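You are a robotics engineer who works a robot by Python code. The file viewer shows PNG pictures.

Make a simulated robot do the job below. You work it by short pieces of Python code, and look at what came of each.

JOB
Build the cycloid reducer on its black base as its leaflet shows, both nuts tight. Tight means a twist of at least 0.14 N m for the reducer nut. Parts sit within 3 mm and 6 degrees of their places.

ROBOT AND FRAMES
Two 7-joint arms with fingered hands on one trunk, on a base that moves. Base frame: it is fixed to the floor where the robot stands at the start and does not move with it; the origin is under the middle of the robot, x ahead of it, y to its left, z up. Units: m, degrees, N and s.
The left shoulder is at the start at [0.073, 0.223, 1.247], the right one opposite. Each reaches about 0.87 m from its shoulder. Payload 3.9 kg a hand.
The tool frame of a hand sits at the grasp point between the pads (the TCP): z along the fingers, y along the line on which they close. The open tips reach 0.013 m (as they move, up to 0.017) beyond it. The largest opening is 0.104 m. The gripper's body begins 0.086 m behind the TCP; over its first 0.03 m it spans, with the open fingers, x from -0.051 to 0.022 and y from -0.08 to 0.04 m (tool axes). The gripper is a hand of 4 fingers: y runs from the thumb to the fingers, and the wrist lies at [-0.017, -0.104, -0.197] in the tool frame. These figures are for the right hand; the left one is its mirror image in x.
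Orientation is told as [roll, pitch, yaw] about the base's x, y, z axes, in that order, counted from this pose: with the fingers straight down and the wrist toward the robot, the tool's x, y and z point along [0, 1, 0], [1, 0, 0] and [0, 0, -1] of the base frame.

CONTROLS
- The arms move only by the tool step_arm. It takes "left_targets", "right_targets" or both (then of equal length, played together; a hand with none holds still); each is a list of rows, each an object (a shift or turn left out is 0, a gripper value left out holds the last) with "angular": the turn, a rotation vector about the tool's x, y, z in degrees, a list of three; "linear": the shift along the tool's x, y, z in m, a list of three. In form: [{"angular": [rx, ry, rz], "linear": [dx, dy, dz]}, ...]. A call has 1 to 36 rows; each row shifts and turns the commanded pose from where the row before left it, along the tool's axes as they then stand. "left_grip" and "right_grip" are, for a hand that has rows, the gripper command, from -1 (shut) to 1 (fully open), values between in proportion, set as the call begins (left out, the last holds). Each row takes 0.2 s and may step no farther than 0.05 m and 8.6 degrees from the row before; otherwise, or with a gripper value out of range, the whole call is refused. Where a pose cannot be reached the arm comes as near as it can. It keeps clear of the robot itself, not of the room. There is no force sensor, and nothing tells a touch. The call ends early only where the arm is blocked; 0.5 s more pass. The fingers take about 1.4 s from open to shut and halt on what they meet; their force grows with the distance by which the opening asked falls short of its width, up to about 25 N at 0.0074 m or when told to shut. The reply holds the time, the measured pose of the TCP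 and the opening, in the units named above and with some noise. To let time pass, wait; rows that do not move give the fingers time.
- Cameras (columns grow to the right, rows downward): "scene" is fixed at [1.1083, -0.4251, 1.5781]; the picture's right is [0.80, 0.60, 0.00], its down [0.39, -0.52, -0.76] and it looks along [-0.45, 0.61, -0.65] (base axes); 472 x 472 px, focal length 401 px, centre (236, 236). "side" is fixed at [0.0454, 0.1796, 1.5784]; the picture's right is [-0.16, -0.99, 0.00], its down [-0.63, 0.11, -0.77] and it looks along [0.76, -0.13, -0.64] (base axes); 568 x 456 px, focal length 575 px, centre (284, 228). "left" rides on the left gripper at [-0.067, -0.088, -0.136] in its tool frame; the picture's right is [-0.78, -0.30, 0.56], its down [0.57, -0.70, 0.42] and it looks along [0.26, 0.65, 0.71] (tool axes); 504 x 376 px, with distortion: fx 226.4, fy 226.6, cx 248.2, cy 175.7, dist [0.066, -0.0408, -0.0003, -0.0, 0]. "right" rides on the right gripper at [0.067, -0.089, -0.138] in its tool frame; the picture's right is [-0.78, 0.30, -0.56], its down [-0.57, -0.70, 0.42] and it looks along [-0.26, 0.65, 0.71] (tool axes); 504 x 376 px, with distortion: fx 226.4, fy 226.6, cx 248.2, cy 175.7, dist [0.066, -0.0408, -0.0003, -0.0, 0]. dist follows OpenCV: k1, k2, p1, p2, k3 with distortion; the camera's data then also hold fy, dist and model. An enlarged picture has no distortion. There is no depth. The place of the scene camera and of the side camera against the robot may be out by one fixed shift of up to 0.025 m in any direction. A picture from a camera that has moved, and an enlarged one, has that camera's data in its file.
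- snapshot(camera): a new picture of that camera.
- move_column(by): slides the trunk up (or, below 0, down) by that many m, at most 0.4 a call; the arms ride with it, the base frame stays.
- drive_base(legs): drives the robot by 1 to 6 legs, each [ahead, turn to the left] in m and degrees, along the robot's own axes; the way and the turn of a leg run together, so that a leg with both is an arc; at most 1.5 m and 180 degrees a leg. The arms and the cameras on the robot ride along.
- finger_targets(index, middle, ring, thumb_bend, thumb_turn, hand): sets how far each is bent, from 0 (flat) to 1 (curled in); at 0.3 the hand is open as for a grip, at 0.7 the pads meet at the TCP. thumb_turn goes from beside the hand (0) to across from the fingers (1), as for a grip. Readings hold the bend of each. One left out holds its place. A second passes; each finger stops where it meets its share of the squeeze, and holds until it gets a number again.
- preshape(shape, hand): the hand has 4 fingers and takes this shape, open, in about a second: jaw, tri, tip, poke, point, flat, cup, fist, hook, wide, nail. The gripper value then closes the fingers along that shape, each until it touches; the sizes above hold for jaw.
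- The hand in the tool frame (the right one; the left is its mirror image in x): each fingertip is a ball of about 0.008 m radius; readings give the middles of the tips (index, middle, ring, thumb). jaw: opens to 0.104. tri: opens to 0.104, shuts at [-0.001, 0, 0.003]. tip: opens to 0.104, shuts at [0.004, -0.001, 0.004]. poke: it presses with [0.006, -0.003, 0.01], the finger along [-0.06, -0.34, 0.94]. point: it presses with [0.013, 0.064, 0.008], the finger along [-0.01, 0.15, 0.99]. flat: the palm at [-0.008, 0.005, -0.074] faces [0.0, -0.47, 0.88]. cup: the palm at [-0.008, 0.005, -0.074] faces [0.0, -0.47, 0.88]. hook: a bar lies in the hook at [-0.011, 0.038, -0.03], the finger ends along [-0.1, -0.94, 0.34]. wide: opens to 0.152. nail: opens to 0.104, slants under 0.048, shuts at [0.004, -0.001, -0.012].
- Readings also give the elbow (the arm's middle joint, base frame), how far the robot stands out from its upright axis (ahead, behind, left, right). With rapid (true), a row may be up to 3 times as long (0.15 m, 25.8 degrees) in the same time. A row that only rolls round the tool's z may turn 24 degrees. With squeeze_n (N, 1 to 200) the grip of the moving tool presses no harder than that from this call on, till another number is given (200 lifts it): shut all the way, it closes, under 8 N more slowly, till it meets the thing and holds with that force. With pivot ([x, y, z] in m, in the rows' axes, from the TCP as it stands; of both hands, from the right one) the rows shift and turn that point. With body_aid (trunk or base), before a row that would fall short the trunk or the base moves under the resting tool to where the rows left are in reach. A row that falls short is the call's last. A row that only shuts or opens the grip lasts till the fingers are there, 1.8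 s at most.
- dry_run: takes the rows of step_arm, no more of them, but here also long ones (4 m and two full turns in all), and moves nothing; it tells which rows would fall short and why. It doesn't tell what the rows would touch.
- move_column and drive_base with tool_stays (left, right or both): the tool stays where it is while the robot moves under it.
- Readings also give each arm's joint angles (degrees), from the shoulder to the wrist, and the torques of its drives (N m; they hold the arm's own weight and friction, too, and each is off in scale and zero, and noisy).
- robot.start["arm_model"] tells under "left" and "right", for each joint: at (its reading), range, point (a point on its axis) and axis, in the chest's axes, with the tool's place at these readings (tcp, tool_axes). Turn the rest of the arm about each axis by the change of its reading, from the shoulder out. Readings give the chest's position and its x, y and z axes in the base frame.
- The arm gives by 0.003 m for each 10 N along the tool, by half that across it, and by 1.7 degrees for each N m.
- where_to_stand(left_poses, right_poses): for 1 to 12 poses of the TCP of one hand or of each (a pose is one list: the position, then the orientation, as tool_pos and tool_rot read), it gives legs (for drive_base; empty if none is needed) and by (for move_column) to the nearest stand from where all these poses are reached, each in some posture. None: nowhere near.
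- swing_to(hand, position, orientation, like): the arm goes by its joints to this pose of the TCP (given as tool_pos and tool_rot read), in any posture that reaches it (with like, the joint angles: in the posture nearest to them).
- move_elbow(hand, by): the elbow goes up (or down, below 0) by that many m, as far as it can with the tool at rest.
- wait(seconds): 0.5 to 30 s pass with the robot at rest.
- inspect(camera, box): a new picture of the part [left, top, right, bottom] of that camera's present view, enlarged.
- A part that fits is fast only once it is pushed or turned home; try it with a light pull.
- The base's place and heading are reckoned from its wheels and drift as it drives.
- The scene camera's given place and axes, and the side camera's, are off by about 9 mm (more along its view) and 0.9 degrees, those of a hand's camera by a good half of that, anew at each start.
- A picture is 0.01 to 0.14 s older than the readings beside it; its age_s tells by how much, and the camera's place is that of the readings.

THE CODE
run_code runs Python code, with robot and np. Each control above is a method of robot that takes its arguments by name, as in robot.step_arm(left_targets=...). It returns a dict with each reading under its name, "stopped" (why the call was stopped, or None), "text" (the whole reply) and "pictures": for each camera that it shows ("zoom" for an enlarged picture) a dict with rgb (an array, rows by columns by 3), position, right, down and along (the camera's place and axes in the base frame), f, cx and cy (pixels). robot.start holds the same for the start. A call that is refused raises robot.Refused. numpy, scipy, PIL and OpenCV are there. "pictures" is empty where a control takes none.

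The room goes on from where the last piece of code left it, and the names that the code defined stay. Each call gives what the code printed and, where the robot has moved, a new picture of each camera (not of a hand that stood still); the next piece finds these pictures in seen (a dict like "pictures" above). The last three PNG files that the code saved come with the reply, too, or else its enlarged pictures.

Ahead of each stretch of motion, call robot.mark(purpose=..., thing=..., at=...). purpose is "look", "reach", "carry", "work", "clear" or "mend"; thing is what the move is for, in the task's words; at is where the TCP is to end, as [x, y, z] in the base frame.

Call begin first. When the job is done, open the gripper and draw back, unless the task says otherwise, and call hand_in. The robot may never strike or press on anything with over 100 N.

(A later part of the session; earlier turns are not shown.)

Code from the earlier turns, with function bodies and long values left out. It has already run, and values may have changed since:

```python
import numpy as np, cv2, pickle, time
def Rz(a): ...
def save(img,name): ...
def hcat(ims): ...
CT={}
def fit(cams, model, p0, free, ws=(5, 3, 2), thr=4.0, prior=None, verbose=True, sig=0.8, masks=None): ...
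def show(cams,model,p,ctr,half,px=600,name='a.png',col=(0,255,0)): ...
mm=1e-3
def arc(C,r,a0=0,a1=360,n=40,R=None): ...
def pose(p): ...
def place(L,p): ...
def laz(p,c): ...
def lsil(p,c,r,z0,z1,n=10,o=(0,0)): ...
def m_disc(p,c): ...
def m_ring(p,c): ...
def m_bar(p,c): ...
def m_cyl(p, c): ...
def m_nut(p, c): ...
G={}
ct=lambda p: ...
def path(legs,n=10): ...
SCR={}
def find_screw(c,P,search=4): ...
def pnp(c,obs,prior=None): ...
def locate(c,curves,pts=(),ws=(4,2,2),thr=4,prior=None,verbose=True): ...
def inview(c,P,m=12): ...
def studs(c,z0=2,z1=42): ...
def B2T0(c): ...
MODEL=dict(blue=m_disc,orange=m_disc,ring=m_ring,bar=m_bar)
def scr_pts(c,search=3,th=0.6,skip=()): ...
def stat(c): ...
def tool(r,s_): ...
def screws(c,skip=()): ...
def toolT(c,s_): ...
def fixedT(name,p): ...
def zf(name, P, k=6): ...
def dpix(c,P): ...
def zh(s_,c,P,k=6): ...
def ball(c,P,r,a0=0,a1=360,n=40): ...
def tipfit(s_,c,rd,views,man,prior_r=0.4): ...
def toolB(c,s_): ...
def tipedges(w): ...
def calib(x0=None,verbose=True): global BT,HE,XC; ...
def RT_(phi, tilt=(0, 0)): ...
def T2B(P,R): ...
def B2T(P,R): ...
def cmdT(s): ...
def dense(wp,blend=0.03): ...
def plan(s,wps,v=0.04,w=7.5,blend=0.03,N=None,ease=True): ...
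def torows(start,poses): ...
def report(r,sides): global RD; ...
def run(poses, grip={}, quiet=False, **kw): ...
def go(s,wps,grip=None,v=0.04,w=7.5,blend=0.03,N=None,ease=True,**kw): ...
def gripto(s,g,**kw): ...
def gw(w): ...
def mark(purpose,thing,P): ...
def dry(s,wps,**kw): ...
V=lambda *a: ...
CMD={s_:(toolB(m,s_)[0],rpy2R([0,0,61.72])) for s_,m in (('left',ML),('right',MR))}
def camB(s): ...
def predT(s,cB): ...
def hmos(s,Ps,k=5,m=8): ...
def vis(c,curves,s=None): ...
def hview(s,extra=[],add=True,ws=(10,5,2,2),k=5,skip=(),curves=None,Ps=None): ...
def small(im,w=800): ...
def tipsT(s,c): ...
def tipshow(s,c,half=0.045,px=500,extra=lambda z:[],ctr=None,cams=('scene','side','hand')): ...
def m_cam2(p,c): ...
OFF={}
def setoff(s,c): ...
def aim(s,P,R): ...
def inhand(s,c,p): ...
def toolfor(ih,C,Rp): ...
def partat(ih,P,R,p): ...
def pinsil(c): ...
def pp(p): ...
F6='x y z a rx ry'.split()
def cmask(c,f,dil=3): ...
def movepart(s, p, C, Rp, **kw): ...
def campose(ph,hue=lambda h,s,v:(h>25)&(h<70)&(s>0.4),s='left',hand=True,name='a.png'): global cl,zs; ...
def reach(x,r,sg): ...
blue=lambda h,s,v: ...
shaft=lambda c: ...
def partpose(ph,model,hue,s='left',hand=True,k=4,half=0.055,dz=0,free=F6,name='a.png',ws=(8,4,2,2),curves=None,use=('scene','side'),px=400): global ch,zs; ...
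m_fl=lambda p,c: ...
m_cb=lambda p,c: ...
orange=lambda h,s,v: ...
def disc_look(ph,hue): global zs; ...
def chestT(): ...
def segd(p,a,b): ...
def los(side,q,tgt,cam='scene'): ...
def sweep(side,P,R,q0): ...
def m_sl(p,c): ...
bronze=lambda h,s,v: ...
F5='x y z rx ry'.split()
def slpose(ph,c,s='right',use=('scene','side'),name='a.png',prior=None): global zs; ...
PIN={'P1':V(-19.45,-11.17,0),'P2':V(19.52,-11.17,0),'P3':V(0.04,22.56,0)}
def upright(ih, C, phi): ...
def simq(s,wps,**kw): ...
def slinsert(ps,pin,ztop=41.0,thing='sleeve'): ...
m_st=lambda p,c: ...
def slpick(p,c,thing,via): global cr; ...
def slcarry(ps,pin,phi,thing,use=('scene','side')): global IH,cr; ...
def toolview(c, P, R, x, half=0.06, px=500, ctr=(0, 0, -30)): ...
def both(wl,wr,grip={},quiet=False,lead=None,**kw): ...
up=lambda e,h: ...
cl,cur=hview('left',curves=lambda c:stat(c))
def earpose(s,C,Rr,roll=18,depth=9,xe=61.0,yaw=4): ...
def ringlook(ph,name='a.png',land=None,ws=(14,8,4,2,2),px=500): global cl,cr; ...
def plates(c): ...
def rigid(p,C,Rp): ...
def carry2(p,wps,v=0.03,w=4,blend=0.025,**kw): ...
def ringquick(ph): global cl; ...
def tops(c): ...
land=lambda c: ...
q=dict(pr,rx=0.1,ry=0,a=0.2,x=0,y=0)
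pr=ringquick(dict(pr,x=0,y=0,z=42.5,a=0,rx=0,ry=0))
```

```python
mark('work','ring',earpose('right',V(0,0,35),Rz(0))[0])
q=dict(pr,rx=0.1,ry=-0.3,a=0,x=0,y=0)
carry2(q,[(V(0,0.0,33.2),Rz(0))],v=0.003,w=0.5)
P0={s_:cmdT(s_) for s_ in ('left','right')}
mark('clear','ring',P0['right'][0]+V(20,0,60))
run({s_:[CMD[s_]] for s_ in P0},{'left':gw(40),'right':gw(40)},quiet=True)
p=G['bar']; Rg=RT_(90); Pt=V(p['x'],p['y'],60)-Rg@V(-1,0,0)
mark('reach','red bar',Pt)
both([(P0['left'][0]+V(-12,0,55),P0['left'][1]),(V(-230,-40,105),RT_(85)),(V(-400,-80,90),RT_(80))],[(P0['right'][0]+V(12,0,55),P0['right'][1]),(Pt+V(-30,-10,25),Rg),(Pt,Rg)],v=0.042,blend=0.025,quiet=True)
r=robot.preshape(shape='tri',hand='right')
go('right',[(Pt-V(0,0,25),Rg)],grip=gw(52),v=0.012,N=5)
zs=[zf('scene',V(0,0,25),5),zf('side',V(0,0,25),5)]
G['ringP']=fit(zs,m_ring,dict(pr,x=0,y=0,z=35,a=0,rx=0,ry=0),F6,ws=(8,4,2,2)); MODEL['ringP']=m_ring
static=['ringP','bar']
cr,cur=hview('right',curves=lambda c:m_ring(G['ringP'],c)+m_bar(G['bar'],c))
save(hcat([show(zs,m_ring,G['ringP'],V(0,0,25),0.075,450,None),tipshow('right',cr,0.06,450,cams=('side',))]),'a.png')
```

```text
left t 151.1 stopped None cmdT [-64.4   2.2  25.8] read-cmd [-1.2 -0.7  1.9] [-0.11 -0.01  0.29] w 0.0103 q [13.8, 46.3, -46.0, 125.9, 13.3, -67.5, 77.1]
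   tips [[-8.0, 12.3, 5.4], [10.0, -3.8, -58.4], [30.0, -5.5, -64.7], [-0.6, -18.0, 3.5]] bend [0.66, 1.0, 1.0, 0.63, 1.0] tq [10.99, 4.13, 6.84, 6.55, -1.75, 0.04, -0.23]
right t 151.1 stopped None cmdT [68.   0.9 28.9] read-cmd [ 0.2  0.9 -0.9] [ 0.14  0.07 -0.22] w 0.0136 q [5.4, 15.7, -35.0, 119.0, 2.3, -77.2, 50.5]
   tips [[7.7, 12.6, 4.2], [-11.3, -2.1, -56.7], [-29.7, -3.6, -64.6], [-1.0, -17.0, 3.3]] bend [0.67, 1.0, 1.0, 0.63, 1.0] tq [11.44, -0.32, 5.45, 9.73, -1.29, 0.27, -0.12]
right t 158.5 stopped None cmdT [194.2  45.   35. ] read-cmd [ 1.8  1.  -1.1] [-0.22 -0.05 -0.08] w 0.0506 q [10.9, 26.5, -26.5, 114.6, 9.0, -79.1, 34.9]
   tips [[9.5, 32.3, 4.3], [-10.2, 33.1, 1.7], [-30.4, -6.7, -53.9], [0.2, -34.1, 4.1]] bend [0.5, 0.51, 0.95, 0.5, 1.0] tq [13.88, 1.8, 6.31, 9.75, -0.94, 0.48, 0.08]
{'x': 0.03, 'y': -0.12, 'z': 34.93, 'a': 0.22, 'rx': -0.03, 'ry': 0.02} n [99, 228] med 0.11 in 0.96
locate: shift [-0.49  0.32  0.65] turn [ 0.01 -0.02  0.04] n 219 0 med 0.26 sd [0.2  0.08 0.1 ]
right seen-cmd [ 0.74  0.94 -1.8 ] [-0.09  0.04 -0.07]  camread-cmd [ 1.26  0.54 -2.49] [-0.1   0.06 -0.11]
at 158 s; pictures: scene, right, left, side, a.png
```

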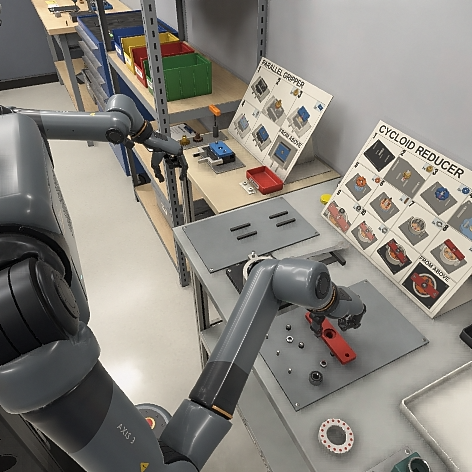

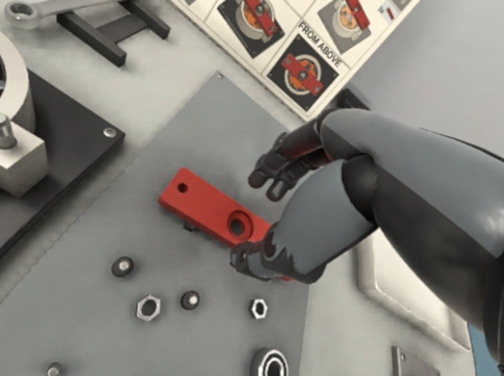

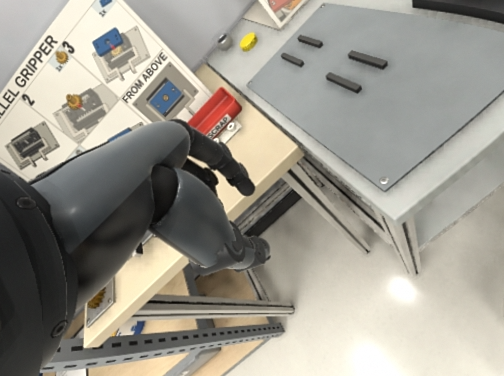

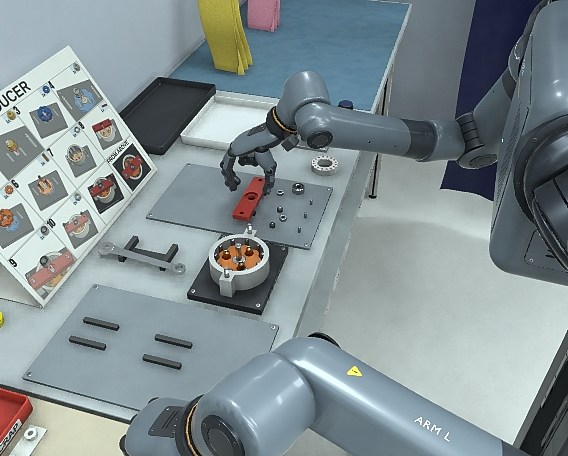

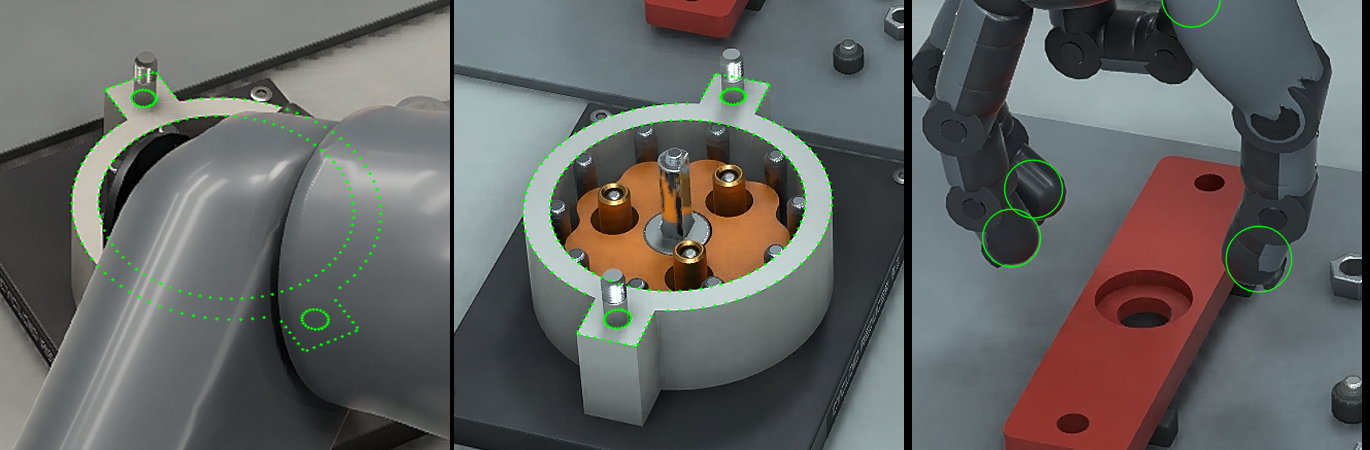

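```python
setoff('right',cr); p=G['bar']; Rg=RT_(90); Pg=V(p['x'],p['y'],7.0)-Rg@V(-0.6,-0.7,0)
mark('reach','red bar',Pg)
go('right',[aim('right',Pg,Rg)],v=0.012,quiet=True)
r=run({'right':[CMD['right']]*6},{'right':-1},squeeze_n=15)
Pc,Rc=cmdT('right')
mark('carry','red bar',Pc+V(0,0,30))
go('right',[(Pc+V(0,0,30),Rc)],v=0.008)
red=lambda h,s,v:((h<15)|(h>345))&(s>0.4)
def barlook(ph,s='right',land=None,name='a.png',use=('scene','side')):
    global cr,zs
    cr,_=hview(s,curves=land or (lambda c:m_ring(G['ringP'],c)),add=False,Ps=np.vstack(m_ring(G['ringP'],cr)+m_bar(ph,cr)+[np.array(list(SCR.values()))]))
    zs=[zf(n,ct(ph),5) for n in use]+[cr]; mk=[cmask(z,red,4) for z in zs]
    q=fit(zs,m_bar,ph,F6,ws=(20,12,6,3,2),masks=mk); save(show(zs,m_bar,q,ct(q),0.075,420,None),name); return q
pb=barlook(dict(G['bar'],z=38))
print((tipsT('right',cr)-ct(pb))@pose(pb)[1]*1000)
```

```text
right t 161.9 stopped None cmdT [193.8  44.8   8.8] read-cmd [ 0.8 -0.2 -1.6] [-0.31 -0.   -0.14] w 0.029 q [9.2, 26.1, -27.7, 112.1, 7.4, -75.1, 35.2]
   tips [[8.5, 20.9, 3.8], [-10.6, 21.3, 2.3], [-30.0, -6.5, -60.3], [0.2, -23.9, 3.3]] bend [0.6, 0.6, 1.0, 0.59, 1.0] tq [14.22, 1.85, 6.32, 10.15, -0.98, 0.5, 0.09]
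right t 163.2 stopped None cmdT [193.8  44.8  38.8] read-cmd [ 1.6  0.5 -1.1] [-0.31 -0.   -0.14] w 0.029 q [11.3, 27.1, -26.5, 115.7, 9.7, -80.2, 35.3]
   tips [[8.5, 20.9, 3.8], [-10.6, 21.3, 2.3], [-28.9, -3.6, -64.6], [0.2, -23.9, 3.3]] bend [0.6, 0.6, 1.0, 0.59, 1.0] tq [15.08, 1.76, 6.93, 10.1, -1.03, 0.5, 0.05]
locate: shift [-0.11  0.27 -0.85] turn [0.1  0.03 0.04] n 109 0 med 0.23 sd [0.3  0.13 0.29]
right seen-cmd [ 0.94 -0.02 -1.57] [-0.09  0.19 -0.18]  camread-cmd [ 1.18 -0.57 -0.84] [-0.18  0.16 -0.22]
{'x': 195.69, 'y': 43.24, 'z': 38.85, 'a': 0.81, 'rx': -0.31, 'ry': -0.24} n [89, 136, 95] med 0.21 in 0.92
[[ -9.0702  22.6239  -5.2387]
 [ 10.0433  22.7068  -3.8642]
 [ 28.3782  -2.85    62.778 ]
 [ -1.4942 -22.3065  -5.0335]]
at 163 s; pictures: scene, right, side, a.png
```

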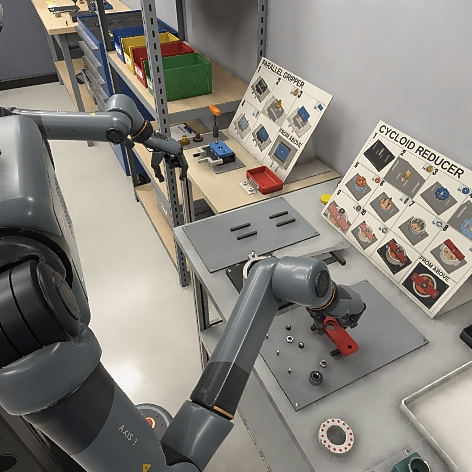

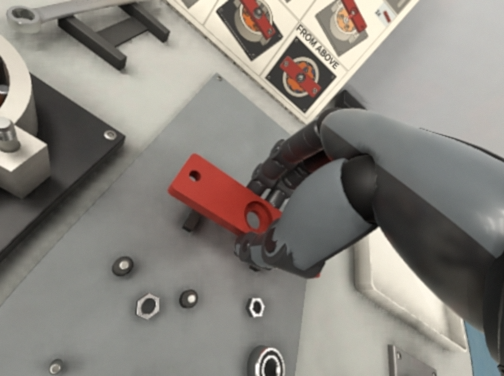

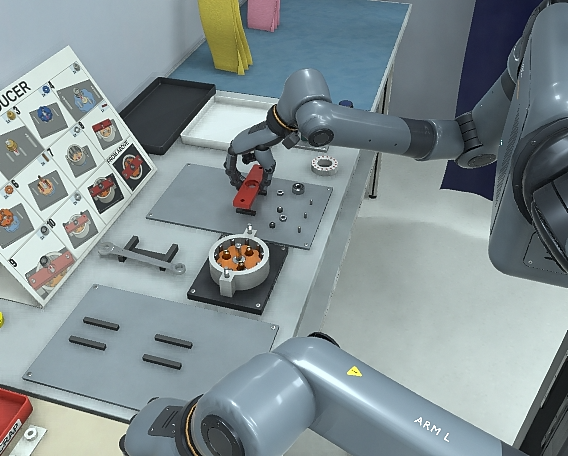

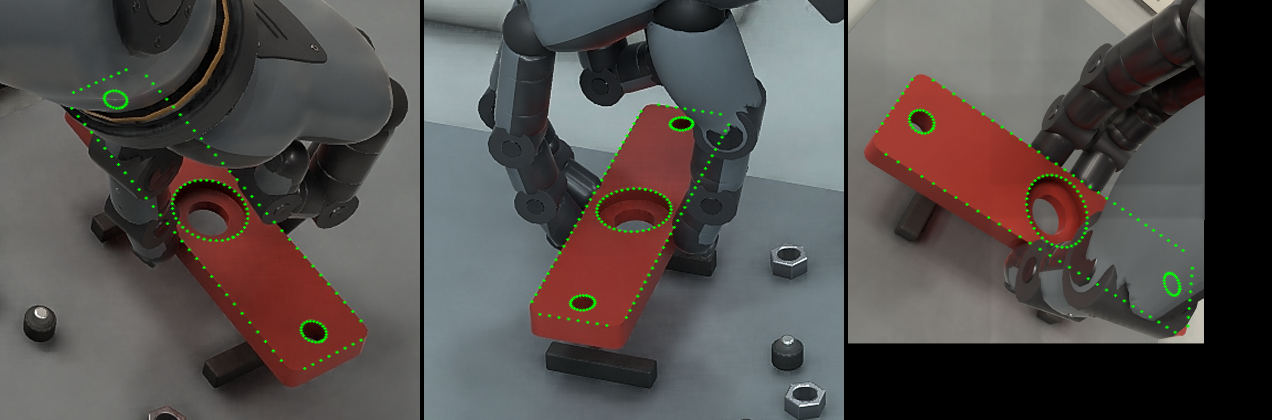

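```python
w=movepart('right',pb,V(1.0,0,68),Rz(0)); Pc,Rc=cmdT('right')
mark('carry','red bar',w[0])
go('right',[(Pc+V(-8,-3,45),Rc),(w[0]+V(0,0,17),w[1]),w],v=0.03,blend=0.018)
landr=lambda c:m_ring(G['ringP'],c)[:3]
pb=barlook(dict(pb,x=0,y=0,z=68,a=0,rx=0,ry=0),land=landr)
fit(zs[:2],m_bar,pb,F6,ws=(2,2),masks=[cmask(z,red,4) for z in zs[:2]])
```

```text
right t 165.8 stopped None cmdT [-0.8  1.6 68. ] read-cmd [ 0.2  1.  -2.2] [-0.31  0.06 -0.03] w 0.0289 q [24.5, 12.7, -50.2, 111.9, -3.6, -94.8, 56.4]
   tips [[8.5, 20.9, 3.8], [-10.6, 21.3, 2.3], [-28.9, -3.6, -64.6], [0.2, -23.9, 3.3]] bend [0.6, 0.6, 1.0, 0.59, 1.0] tq [14.59, -2.17, 6.33, 10.28, -1.17, 0.48, 0.06]
locate: shift [0.49 1.16 0.14] turn [-0.06  0.05 -0.02] n 200 0 med 0.24 sd [0.17 0.08 0.08]
right seen-cmd [-0.35  1.62 -1.24] [-0.29  0.2   0.04]  camread-cmd [-0.75  0.63 -1.22] [-0.23  0.15  0.06]
{'x': -0.38, 'y': 1.54, 'z': 68.33, 'a': 0.09, 'rx': -0.15, 'ry': 0.0} n [79, 113, 92] med 0.26 in 0.9
{'x': -0.46, 'y': 1.54, 'z': 68.33, 'a': 0.21, 'rx': -0.2, 'ry': 0.04} n [80, 114] med 0.2 in 0.92
at 166 s; pictures: scene, right, side, a.png
```

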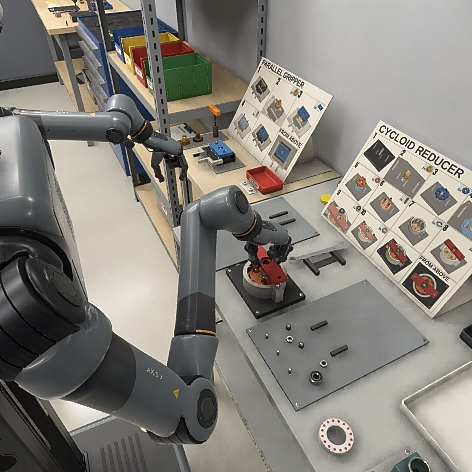

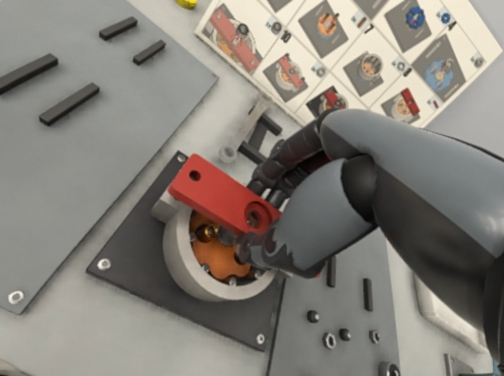

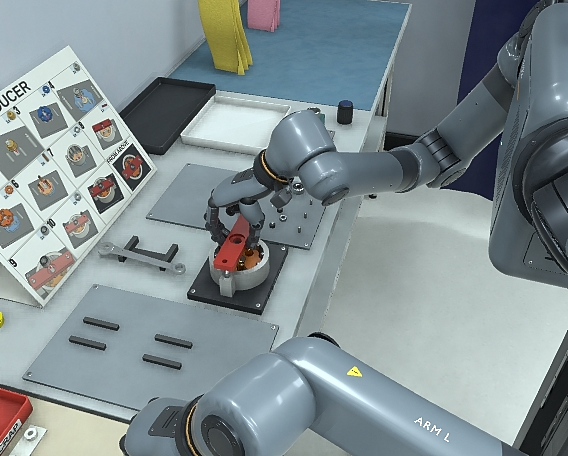

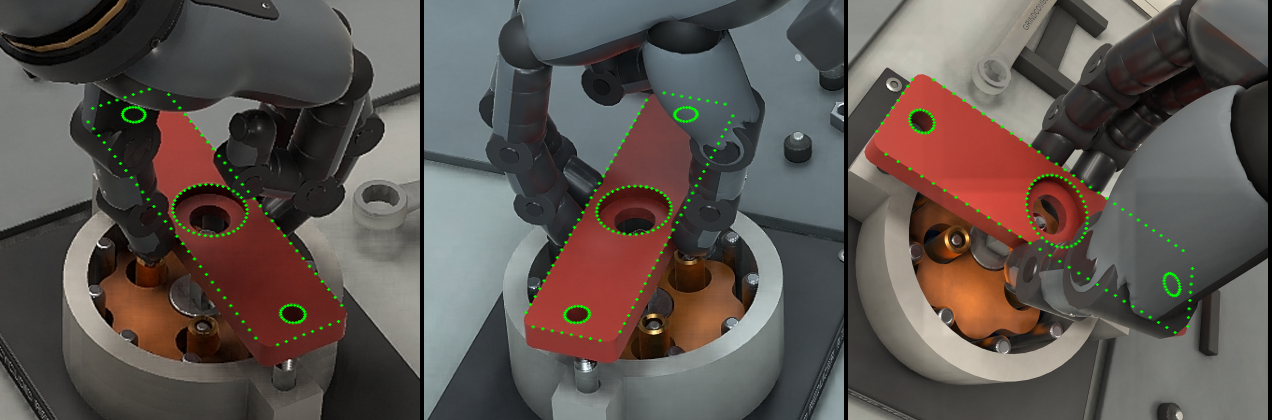

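```python
w=movepart('right',dict(pb,a=0.15),V(0.05,0.1,65),Rz(0))
mark('carry','red bar',w[0])
go('right',[w],v=0.002)
def barfix(ph):
    global zs
    zs=[zf(n,ct(ph),5) for n in ('scene','side')]; mk=[cmask(z,red,4) for z in zs]
    q=fit(zs,m_bar,ph,F6,ws=(12,6,3,2),masks=mk); save(show(zs,m_bar,q,ct(q),0.075,400,None),'a.png'); return q
pb=barfix(dict(pb,x=0,y=0,z=65,a=0))
```

```text
right t 166.3 stopped None cmdT [-0.4  0.2 64.6] read-cmd [ 1.3  0.  -0.4] [-0.16 -0.14  0.22] w 0.0289 q [24.0, 13.0, -50.8, 112.1, -4.4, -94.4, 56.6]
   tips [[8.5, 20.9, 3.8], [-10.6, 21.3, 2.3], [-28.9, -3.6, -64.6], [0.2, -23.9, 3.3]] bend [0.6, 0.6, 1.0, 0.59, 1.0] tq [14.53, -2.06, 5.77, 9.98, -1.22, 0.42, 0.14]
{'x': 0.4, 'y': -0.02, 'z': 65.9, 'a': 0.12, 'rx': 0.43, 'ry': -0.11} n [80, 116] med 0.1 in 0.96
at 166 s; pictures: scene, side, a.png
```

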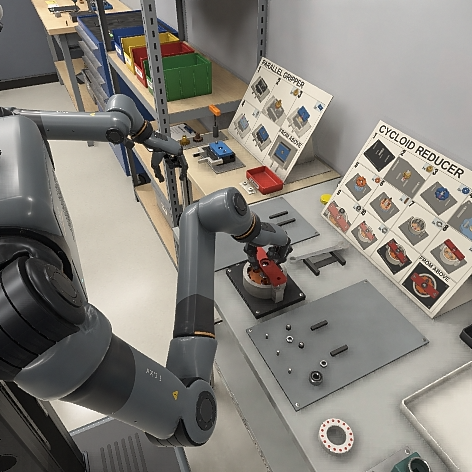

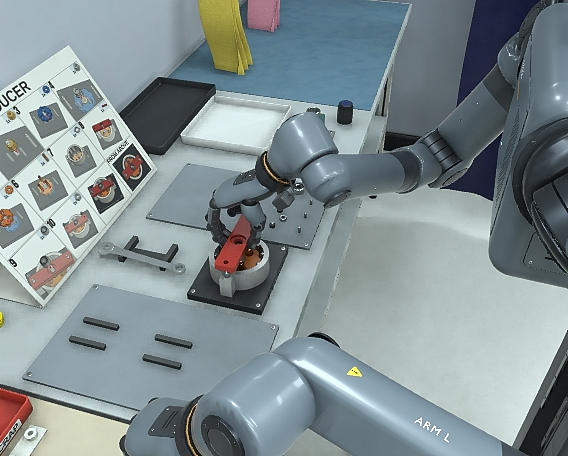

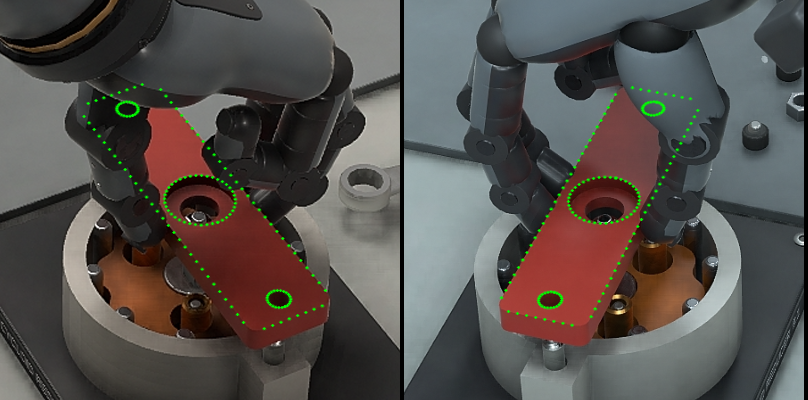

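```python
w1=movepart('right',dict(pb,rx=0.2),V(0.1,0.1,65),Rz(0)); w2=(w1[0]-V(0,0,7),w1[1])
mark('carry','red bar',w2[0])
go('right',[w1,w2],v=0.0025,blend=0.0003)
pb=barfix(dict(pb,x=0,y=0,z=58,a=0))
```

```text
right t 167.7 stopped None cmdT [-0.7  0.3 56.7] read-cmd [ 0.   1.1 -0.1] [ 0.04 -0.25  0.34] w 0.0289 q [23.4, 13.2, -51.3, 111.3, -4.9, -93.1, 57.0]
   tips [[8.5, 20.9, 3.8], [-10.6, 21.3, 2.3], [-28.9, -3.6, -64.6], [0.2, -23.9, 3.3]] bend [0.6, 0.6, 1.0, 0.59, 1.0] tq [14.77, -3.07, 5.84, 9.81, -1.19, 0.44, 0.12]
{'x': 0.06, 'y': -0.14, 'z': 56.93, 'a': 0.09, 'rx': 0.33, 'ry': -0.12} n [83, 113] med 0.1 in 0.95
at 168 s; pictures: scene, right, side, a.png
```

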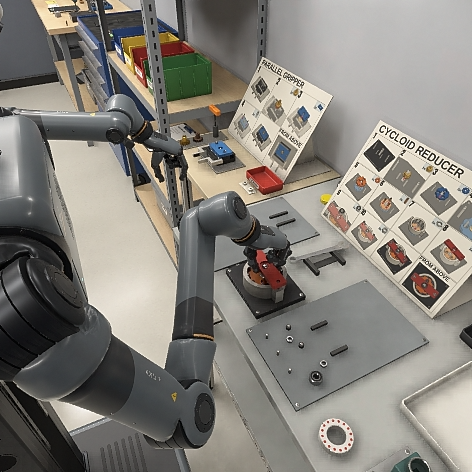

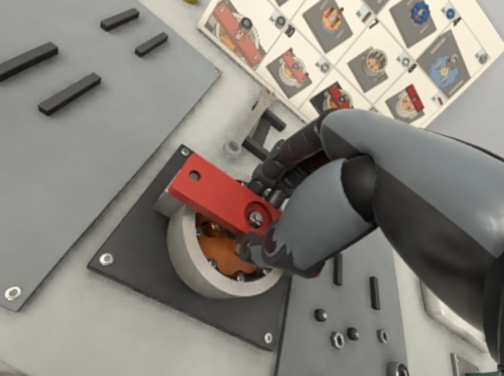

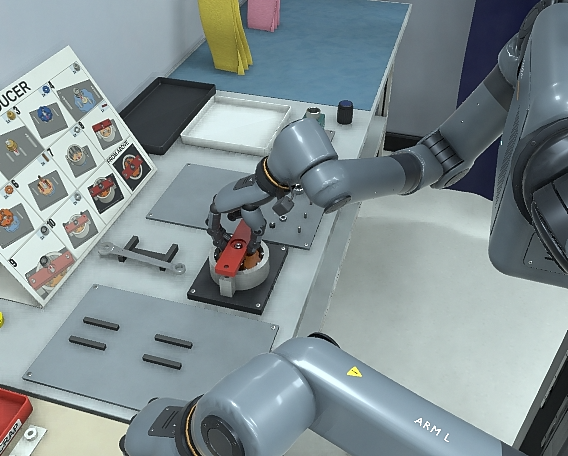

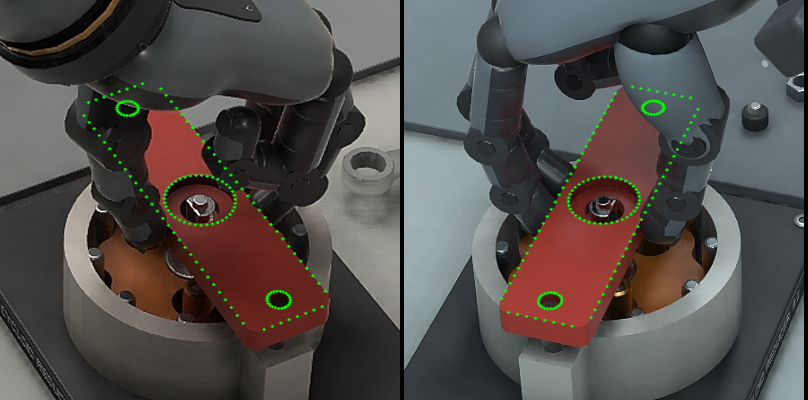

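```python
w=movepart('right',dict(pb,rx=0.1,a=0),V(0.05,0.0,46.2),Rz(0))
mark('carry','red bar',w[0])
go('right',[w],v=0.004)
mark('clear','red bar',w[0]+V(0,0,50))
gripto('right',gw(39),quiet=True)
p=G['bearing']; Rg=RT_(68); Pt=V(p['x'],p['y'],34)
mark('reach','bearing',Pt)
go('right',[(w[0]+V(0,0,48),w[1]),(Pt+V(-50,5,50),RT_(72)),(Pt,Rg)],grip=gw(42),v=0.038,blend=0.022)
G['barP']=barfix(dict(pb,x=0,y=0,z=45,a=0,rx=0,ry=0)); MODEL['barP']=m_bar
m_cbore=lambda p,c:place([arc([0,0,0],p['ri'],laz(p,c)+100,laz(p,c)+260,24),arc([0,0,0],13.27,laz(p,c)+140,laz(p,c)+220,14)],p)
cb=fit([CT['scene'],CT['side'],CT['left'],CT['right']],m_cbore,dict(x=195.19,y=45.04,z=4,ri=8),['z','ri'],ws=(8,4,2),thr=2)
landb=lambda c:m_bar(G['barP'],c)+m_ring(G['ringP'],c)[:3]
nutland=lambda c:sum([m_nut(G[k],c) for k in ('nut1','nut2')],[])
cr,cur=hview('right',curves=lambda c:landb(c)+nutland(c)+m_cyl(G['bearing'],c)+plates(c)[:24],Ps=np.vstack([ct(G[k]) for k in ('nut1','nut2','bearing')]+list(SCR.values())),add=False)
save(hcat([show(zs,m_bar,G['barP'],V(0,0,40),0.075,400,None),tipshow('right',cr,0.045,400,cams=('side','hand'))]),'a.png')
```

```text
right t 168.8 stopped None cmdT [-0.7  0.4 46. ] read-cmd [ 0.5 -0.  -1.9] [ 0.04 -0.26  0.04] w 0.0283 q [22.7, 13.3, -51.7, 110.3, -5.3, -91.8, 57.7]
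   tips [[8.5, 20.9, 3.8], [-10.9, 21.2, 4.3], [-28.9, -3.6, -64.6], [0.2, -23.9, 3.3]] bend [0.6, 0.6, 1.0, 0.59, 1.0] tq [13.87, -2.38, 5.22, 9.79, -0.98, 0.39, 0.13]
right t 173.0 stopped None cmdT [260.2 -34.   34. ] read-cmd [ 3.8  1.7 -1.7] [0.15 0.1  0.12] w 0.0398 q [-3.8, 32.8, -24.2, 128.3, -1.4, -86.0, 54.0]
   tips [[9.0, 28.6, 4.2], [-11.6, 29.6, 3.6], [-29.3, -6.8, -54.3], [-0.2, -28.9, 2.4]] bend [0.53, 0.54, 0.95, 0.55, 1.0] tq [9.44, 3.19, 6.1, 9.69, -1.06, 0.36, 0.07]
{'x': -0.15, 'y': -0.32, 'z': 44.93, 'a': -0.0, 'rx': -0.16, 'ry': 0.03} n [148, 147] med 0.17 in 0.86
{'z': 4.05, 'ri': 7.43} n [38, 38, 38, 38] med 0.18 in 1.0
locate: shift [-0.49  0.88 -0.82] turn [-0.04 -0.2  -0.11] n 157 0 med 0.32 sd [0.33 0.17 0.23]
right seen-cmd [ 2.28  2.3  -2.81] [ 0.13 -0.05  0.09]  camread-cmd [ 2.18  1.71 -2.28] [0.18 0.15 0.2 ]
at 173 s; pictures: scene, right, side, a.png
```

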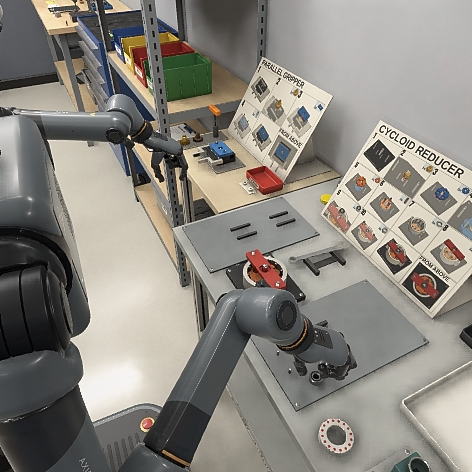

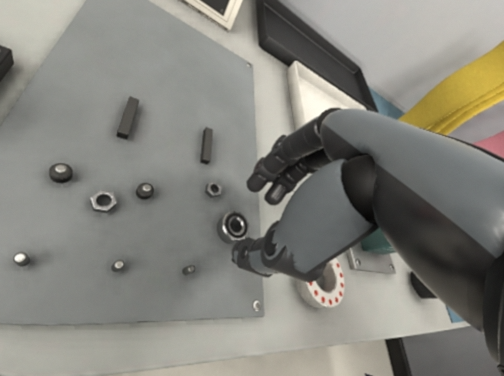

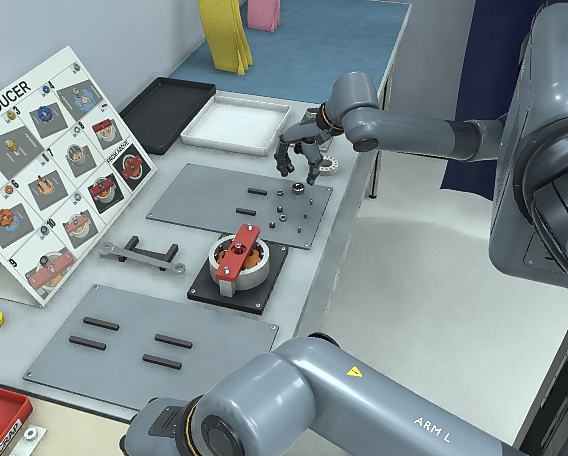

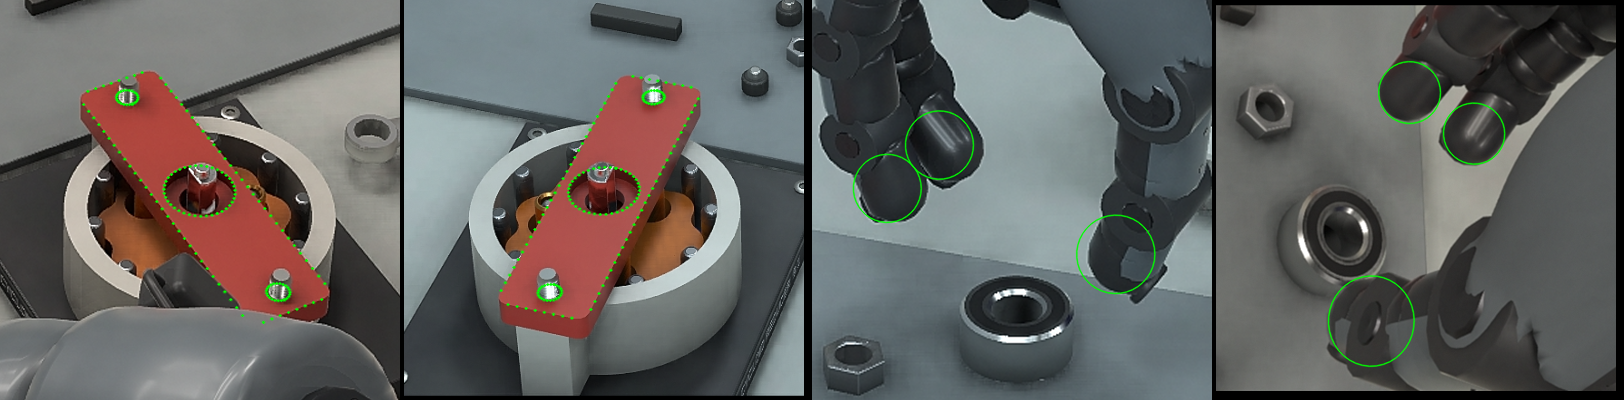

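```python
setoff('right',cr); OFF['right']=(OFF['right'][0]+V(0,-0.7,0.2),OFF['right'][1])
p=G['bearing']; Rg=RT_(68); Pg=V(p['x'],p['y'],4.7)-Rg@V(-0.9,0.2,0)
mark('reach','bearing',Pg)
go('right',[aim('right',Pg,Rg)],v=0.012,quiet=True)
r=run({'right':[CMD['right']]*5},{'right':-1},squeeze_n=9)
def m_brg(p,c):
    a=laz(p.get('_f',p),c)
    L=[arc([0,0,0],p['r1'],n=40),arc([0,0,0],p['r2'],n=40),arc([0,0,-12.2],12.9,a-70,a+70,24)]+lsil(p,c,13,-2,-11,8)
    return place(L,p)
G['brg']=fit([CT['scene'],CT['left']],m_brg,dict(G['bearing'],r1=8.4,r2=11.1,a=0),['r1','r2','z'],ws=(2,2))
zs=[zf('scene',ct(p)),zf('side',ct(p))]
pg=fit(zs,m_brg,G['brg'],F5,ws=(8,5,3,2))
save(hcat([show([CT['scene']],m_brg,G['brg'],ct(pg)-V(0,0,5),0.024,400,None),show(zs,m_brg,pg,ct(pg)-V(0,0,5),0.024,400,None)]),'a.png')
```

```text
right t 176.1 stopped None cmdT [257.  -35.5   7.3] read-cmd [2.1 0.6 0. ] [0.28 0.05 0.22] w 0.0183 q [-5.2, 32.1, -26.2, 125.5, -3.9, -82.4, 55.3]
   tips [[8.6, 13.3, 3.7], [-11.0, 15.9, 3.1], [-30.0, -7.1, -62.0], [0.2, -20.3, 2.1]] bend [0.66, 0.64, 1.0, 0.61, 1.0] tq [9.56, 2.36, 5.98, 9.71, -1.07, 0.36, 0.09]
{'r1': 7.95, 'r2': 10.99, 'z': 3.98} n [117, 94] med 0.28 in 0.82
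{'x': 260.42, 'y': -34.82, 'z': 4.07, 'rx': 9.51, 'ry': 4.34} n [46, 44] med 0.53 in 0.59
at 176 s; pictures: scene, right, side, a.png
```

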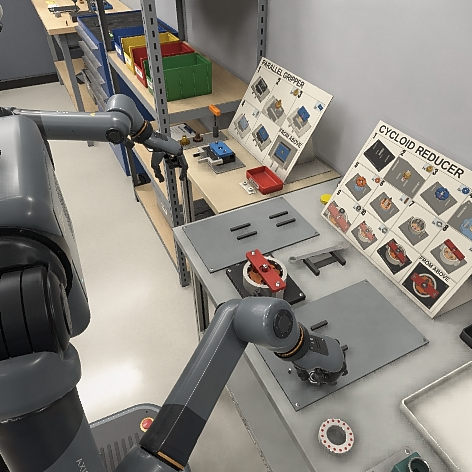

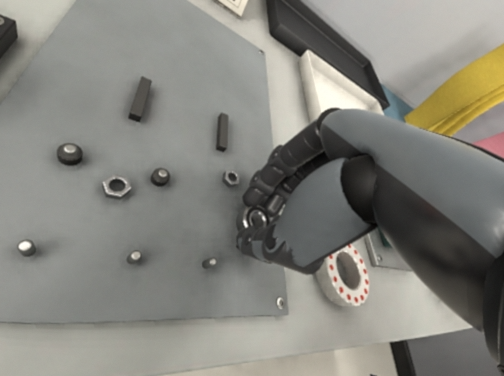

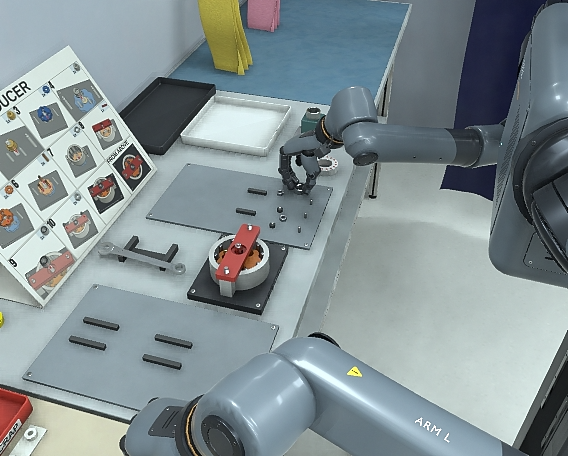

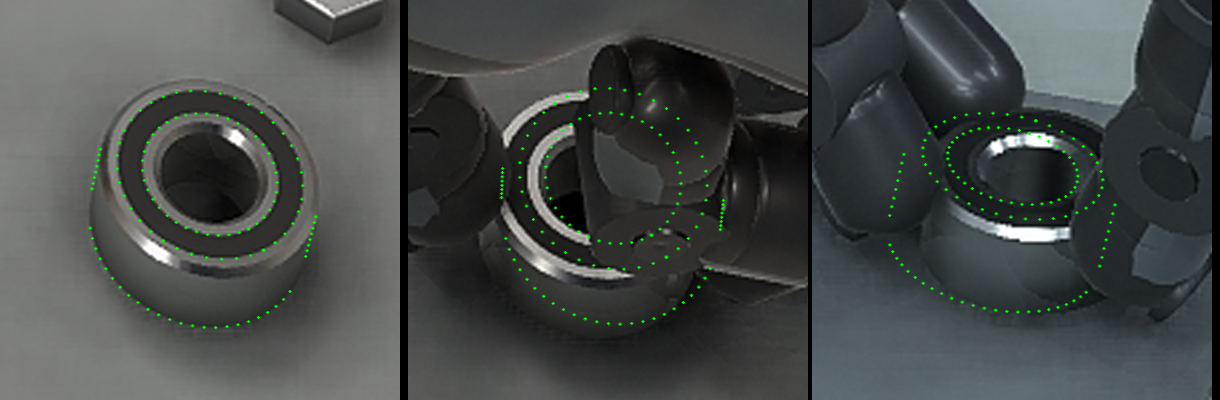

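```python
cr,cur=hview('right',curves=lambda c:nutland(c)+plates(c)[:24],Ps=np.vstack([ct(G[k]) for k in ('nut1','nut2','bearing')]+list(SCR.values())),add=False)
zs=[zf('scene',ct(p)),zf('side',ct(p)),zh('right',cr,ct(p))]
pg=fit(zs,m_brg,dict(G['brg'],x=260,y=-36,z=4.2),'x y z'.split(),ws=(10,6,3),thr=3); pg=fit(zs,m_brg,pg,F5,ws=(3,2),thr=3)
print((tipsT('right',cr)-ct(pg))@pose(pg)[1]*1000)
save(show(zs,m_brg,pg,ct(pg)-V(0,0,5),0.026,450,None),'a.png')
```

```text
locate: shift [ 0.19 -1.2  -0.71] turn [0.17 0.06 0.12] n 203 0 med 0.43 sd [0.22 0.13 0.17]
right seen-cmd [ 0.84  0.32 -0.26] [0.53 0.08 0.36]  camread-cmd [0.93 0.91 0.37] [0.36 0.02 0.24]
{'x': 260.42, 'y': -37.38, 'z': 4.53} n [71, 92, 73] med 0.68 in 0.56
{'x': 260.32, 'y': -37.46, 'z': 4.53, 'rx': 1.59, 'ry': -1.02} n [65, 71, 68] med 0.37 in 0.71
[[ -5.5369  17.8585  -1.4615]
 [ 13.6415  13.024   -1.1485]
 [ 24.0927 -14.0162  64.3314]
 [-10.1379 -16.4213   0.9471]]
at 176 s; pictures: a.png
```

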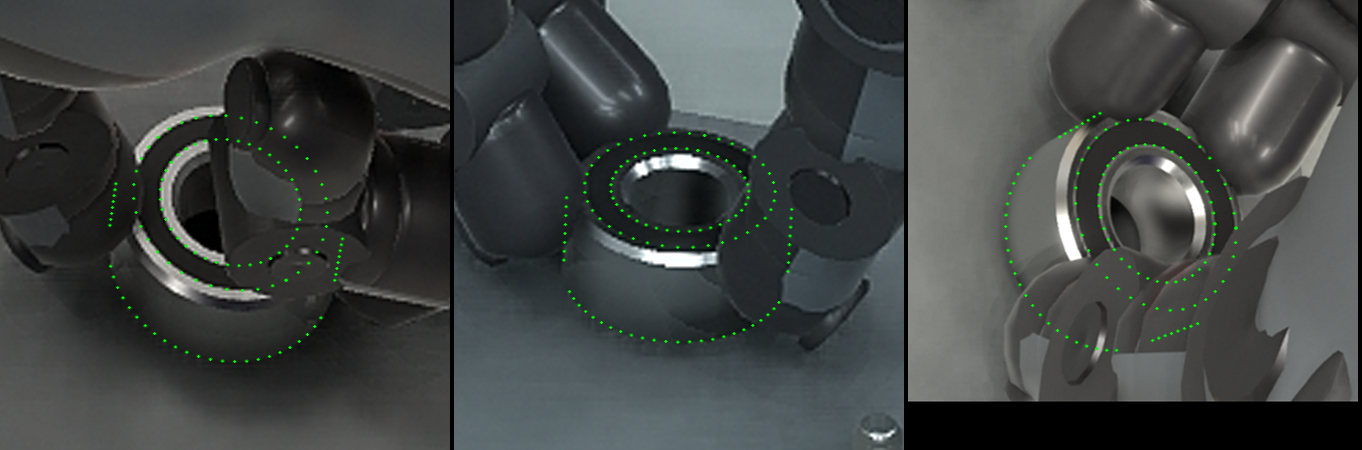

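```python
setoff('right',cr); Rg=RT_(68); Pg=V(pg['x'],pg['y'],4.2)-Rg@V(-0.9,-0.8,0)
mark('mend','bearing',Pg)
gripto('right',gw(33),quiet=True)
go('right',[aim('right',Pg,Rg)],v=0.003,quiet=True)
r=run({'right':[CMD['right']]*4},{'right':-1},squeeze_n=8)
cr,cur=hview('right',curves=lambda c:nutland(c)+plates(c)[:24],Ps=np.vstack([ct(G[k]) for k in ('nut1','nut2','bearing')]+list(SCR.values())),add=False)
zs=[zf('scene',ct(p)),zf('side',ct(p)),zh('right',cr,ct(p))]
pg=fit(zs,m_brg,dict(pg,rx=0,ry=0),'x y z'.split(),ws=(12,6,3),thr=3); pg=fit(zs,m_brg,pg,F5,ws=(3,2),thr=3)
print((tipsT('right',cr)-ct(pg))@pose(pg)[1]*1000)
save(show(zs,m_brg,pg,ct(pg)-V(0,0,5),0.026,400,None),'a.png')
```

```text
right t 179.8 stopped None cmdT [258.9 -36.7   4.5] read-cmd [ 0.2  1.3 -0.3] [-0.03  0.04 -0.02] w 0.0194 q [-5.1, 31.9, -26.2, 125.0, -3.9, -82.7, 55.4]
   tips [[7.3, 16.2, 4.2], [-10.5, 15.6, 4.2], [-30.4, -6.9, -61.7], [0.3, -18.9, 2.3]] bend [0.64, 0.64, 1.0, 0.62, 1.0] tq [9.14, 2.6, 5.61, 9.92, -0.99, 0.31, 0.1]
locate: shift [-0.74 -0.37 -0.32] turn [ 0.02 -0.1   0.04] n 201 0 med 0.41 sd [0.23 0.11 0.16]
right seen-cmd [ 0.9   0.58 -1.34] [ 0.16 -0.11  0.01]  camread-cmd [ 1.44  0.83 -1.22] [ 0.14 -0.01 -0.02]
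{'x': 260.85, 'y': -36.58, 'z': 4.15} n [69, 102, 87] med 0.51 in 0.63
{'x': 260.87, 'y': -36.55, 'z': 4.14, 'rx': -0.59, 'ry': 0.57} n [65, 72, 83] med 0.33 in 0.85
[[ -1.5547  18.2126  -5.1677]
 [ 14.6789  10.8889  -4.9791]
 [ 23.6491 -17.7403  60.9373]
 [ -8.451  -16.9195  -3.494 ]]
at 180 s; pictures: scene, right, side, a.png
```

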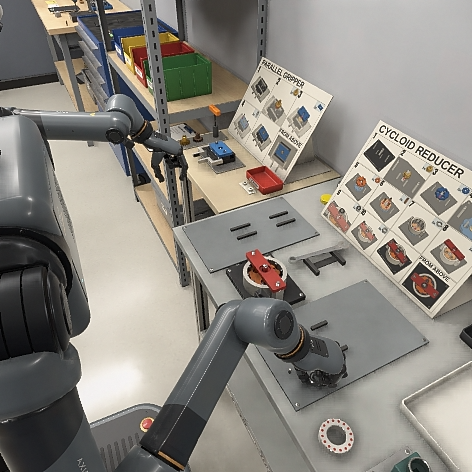

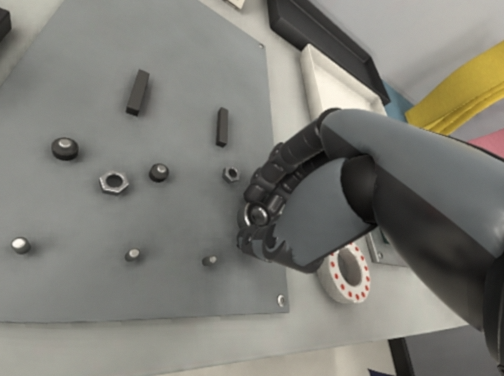

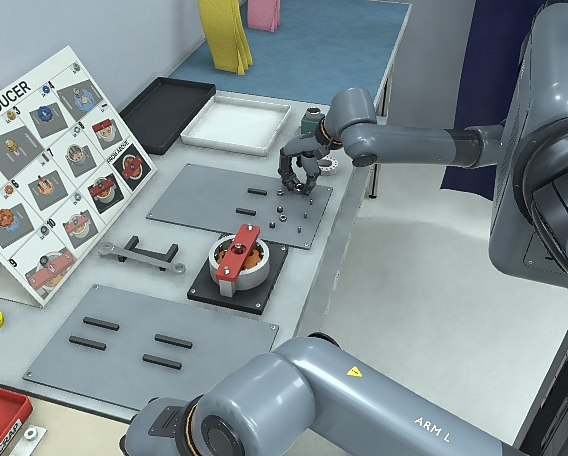

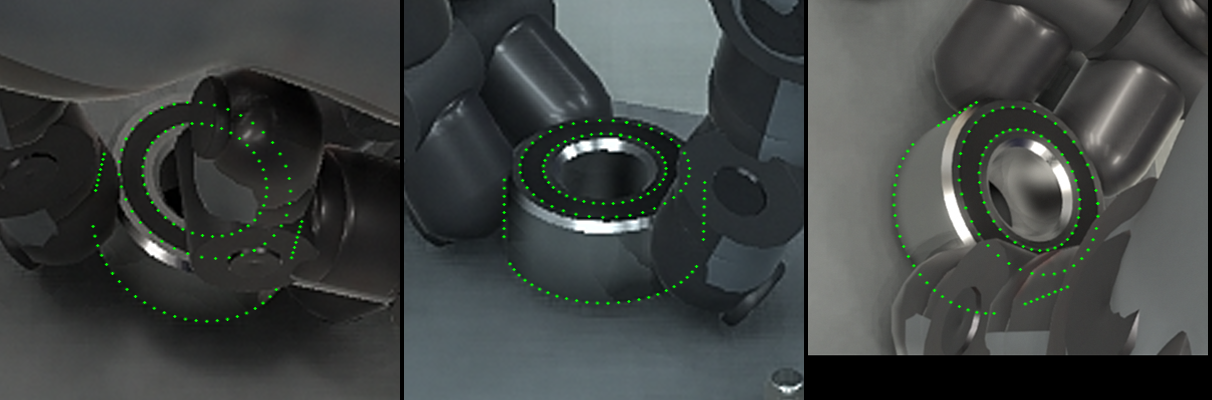

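```python
IH=inhand('right',cr,pg); print(IH[0]); OFF['right']=(V(0,0.7,-0.7),np.eye(3))
Ph,Rh=aim('right',*upright(IH,V(0,0,72),90)); Pc,Rc=cmdT('right')
mark('carry','bearing',Ph)
go('right',[(Pc+V(0,0,50),Rc),(Ph+V(110,-15,17),RT_(80)),(Ph+V(0,0,15),Rh),(Ph,Rh)],v=0.035,blend=0.025)
def brglook(ph,hand=True):
    global cr,zs
    zs=[zf('scene',ct(ph)),zf('side',ct(ph))]
    if hand:
        cr,_=hview('right',curves=landb,Ps=np.vstack(landb(cr)+list(SCR.values())),add=False); zs.append(zh('right',cr,ct(ph)))
    q=fit(zs,m_brg,ph,'x y z'.split(),ws=(12,6,3),thr=3); q=fit(zs,m_brg,q,F5,ws=(4,3,2),thr=3)
    print('bottom',(pose(q)[0]+pose(q)[1]@V(0,0,-13))*1000)
    save(show(zs,m_brg,q,ct(q)-V(0,0,6),0.024,400,None),'a.png'); return q
pg=brglook(dict(pg,x=0,y=0,z=72,rx=0,ry=0))
```

```text
[-0.0011 -0.     -0.001 ]
right t 182.6 stopped None cmdT [-1.1 -0.7 71.7] read-cmd [ 0.4 -0.6 -0.6] [-0.11  0.08  0.22] w 0.0194 q [24.9, 13.1, -50.9, 112.8, -3.7, -95.8, 56.1]
   tips [[7.3, 16.2, 4.2], [-10.2, 15.4, 2.7], [-30.1, -4.9, -64.2], [0.3, -18.9, 2.3]] bend [0.64, 0.64, 1.0, 0.62, 1.0] tq [14.17, -2.04, 6.21, 9.93, -1.13, 0.42, 0.09]
locate: shift [0.66 0.78 1.05] turn [-0.01  0.13 -0.05] n 297 0 med 0.23 sd [0.16 0.09 0.07]
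right seen-cmd [-0.41 -0.06 -0.82] [-0.11  0.19  0.09]  camread-cmd [-0.83 -0.76 -1.69] [-0.1   0.06  0.13]
{'x': -0.37, 'y': -0.55, 'z': 71.67} n [111, 100, 76] med 0.38 in 0.8
{'x': -0.46, 'y': -0.51, 'z': 71.66, 'rx': -0.51, 'ry': -1.37} n [106, 103, 72] med 0.2 in 0.94
bottom [-0.1495 -0.6294 58.6689]
at 183 s; pictures: scene, right, side, a.png
```

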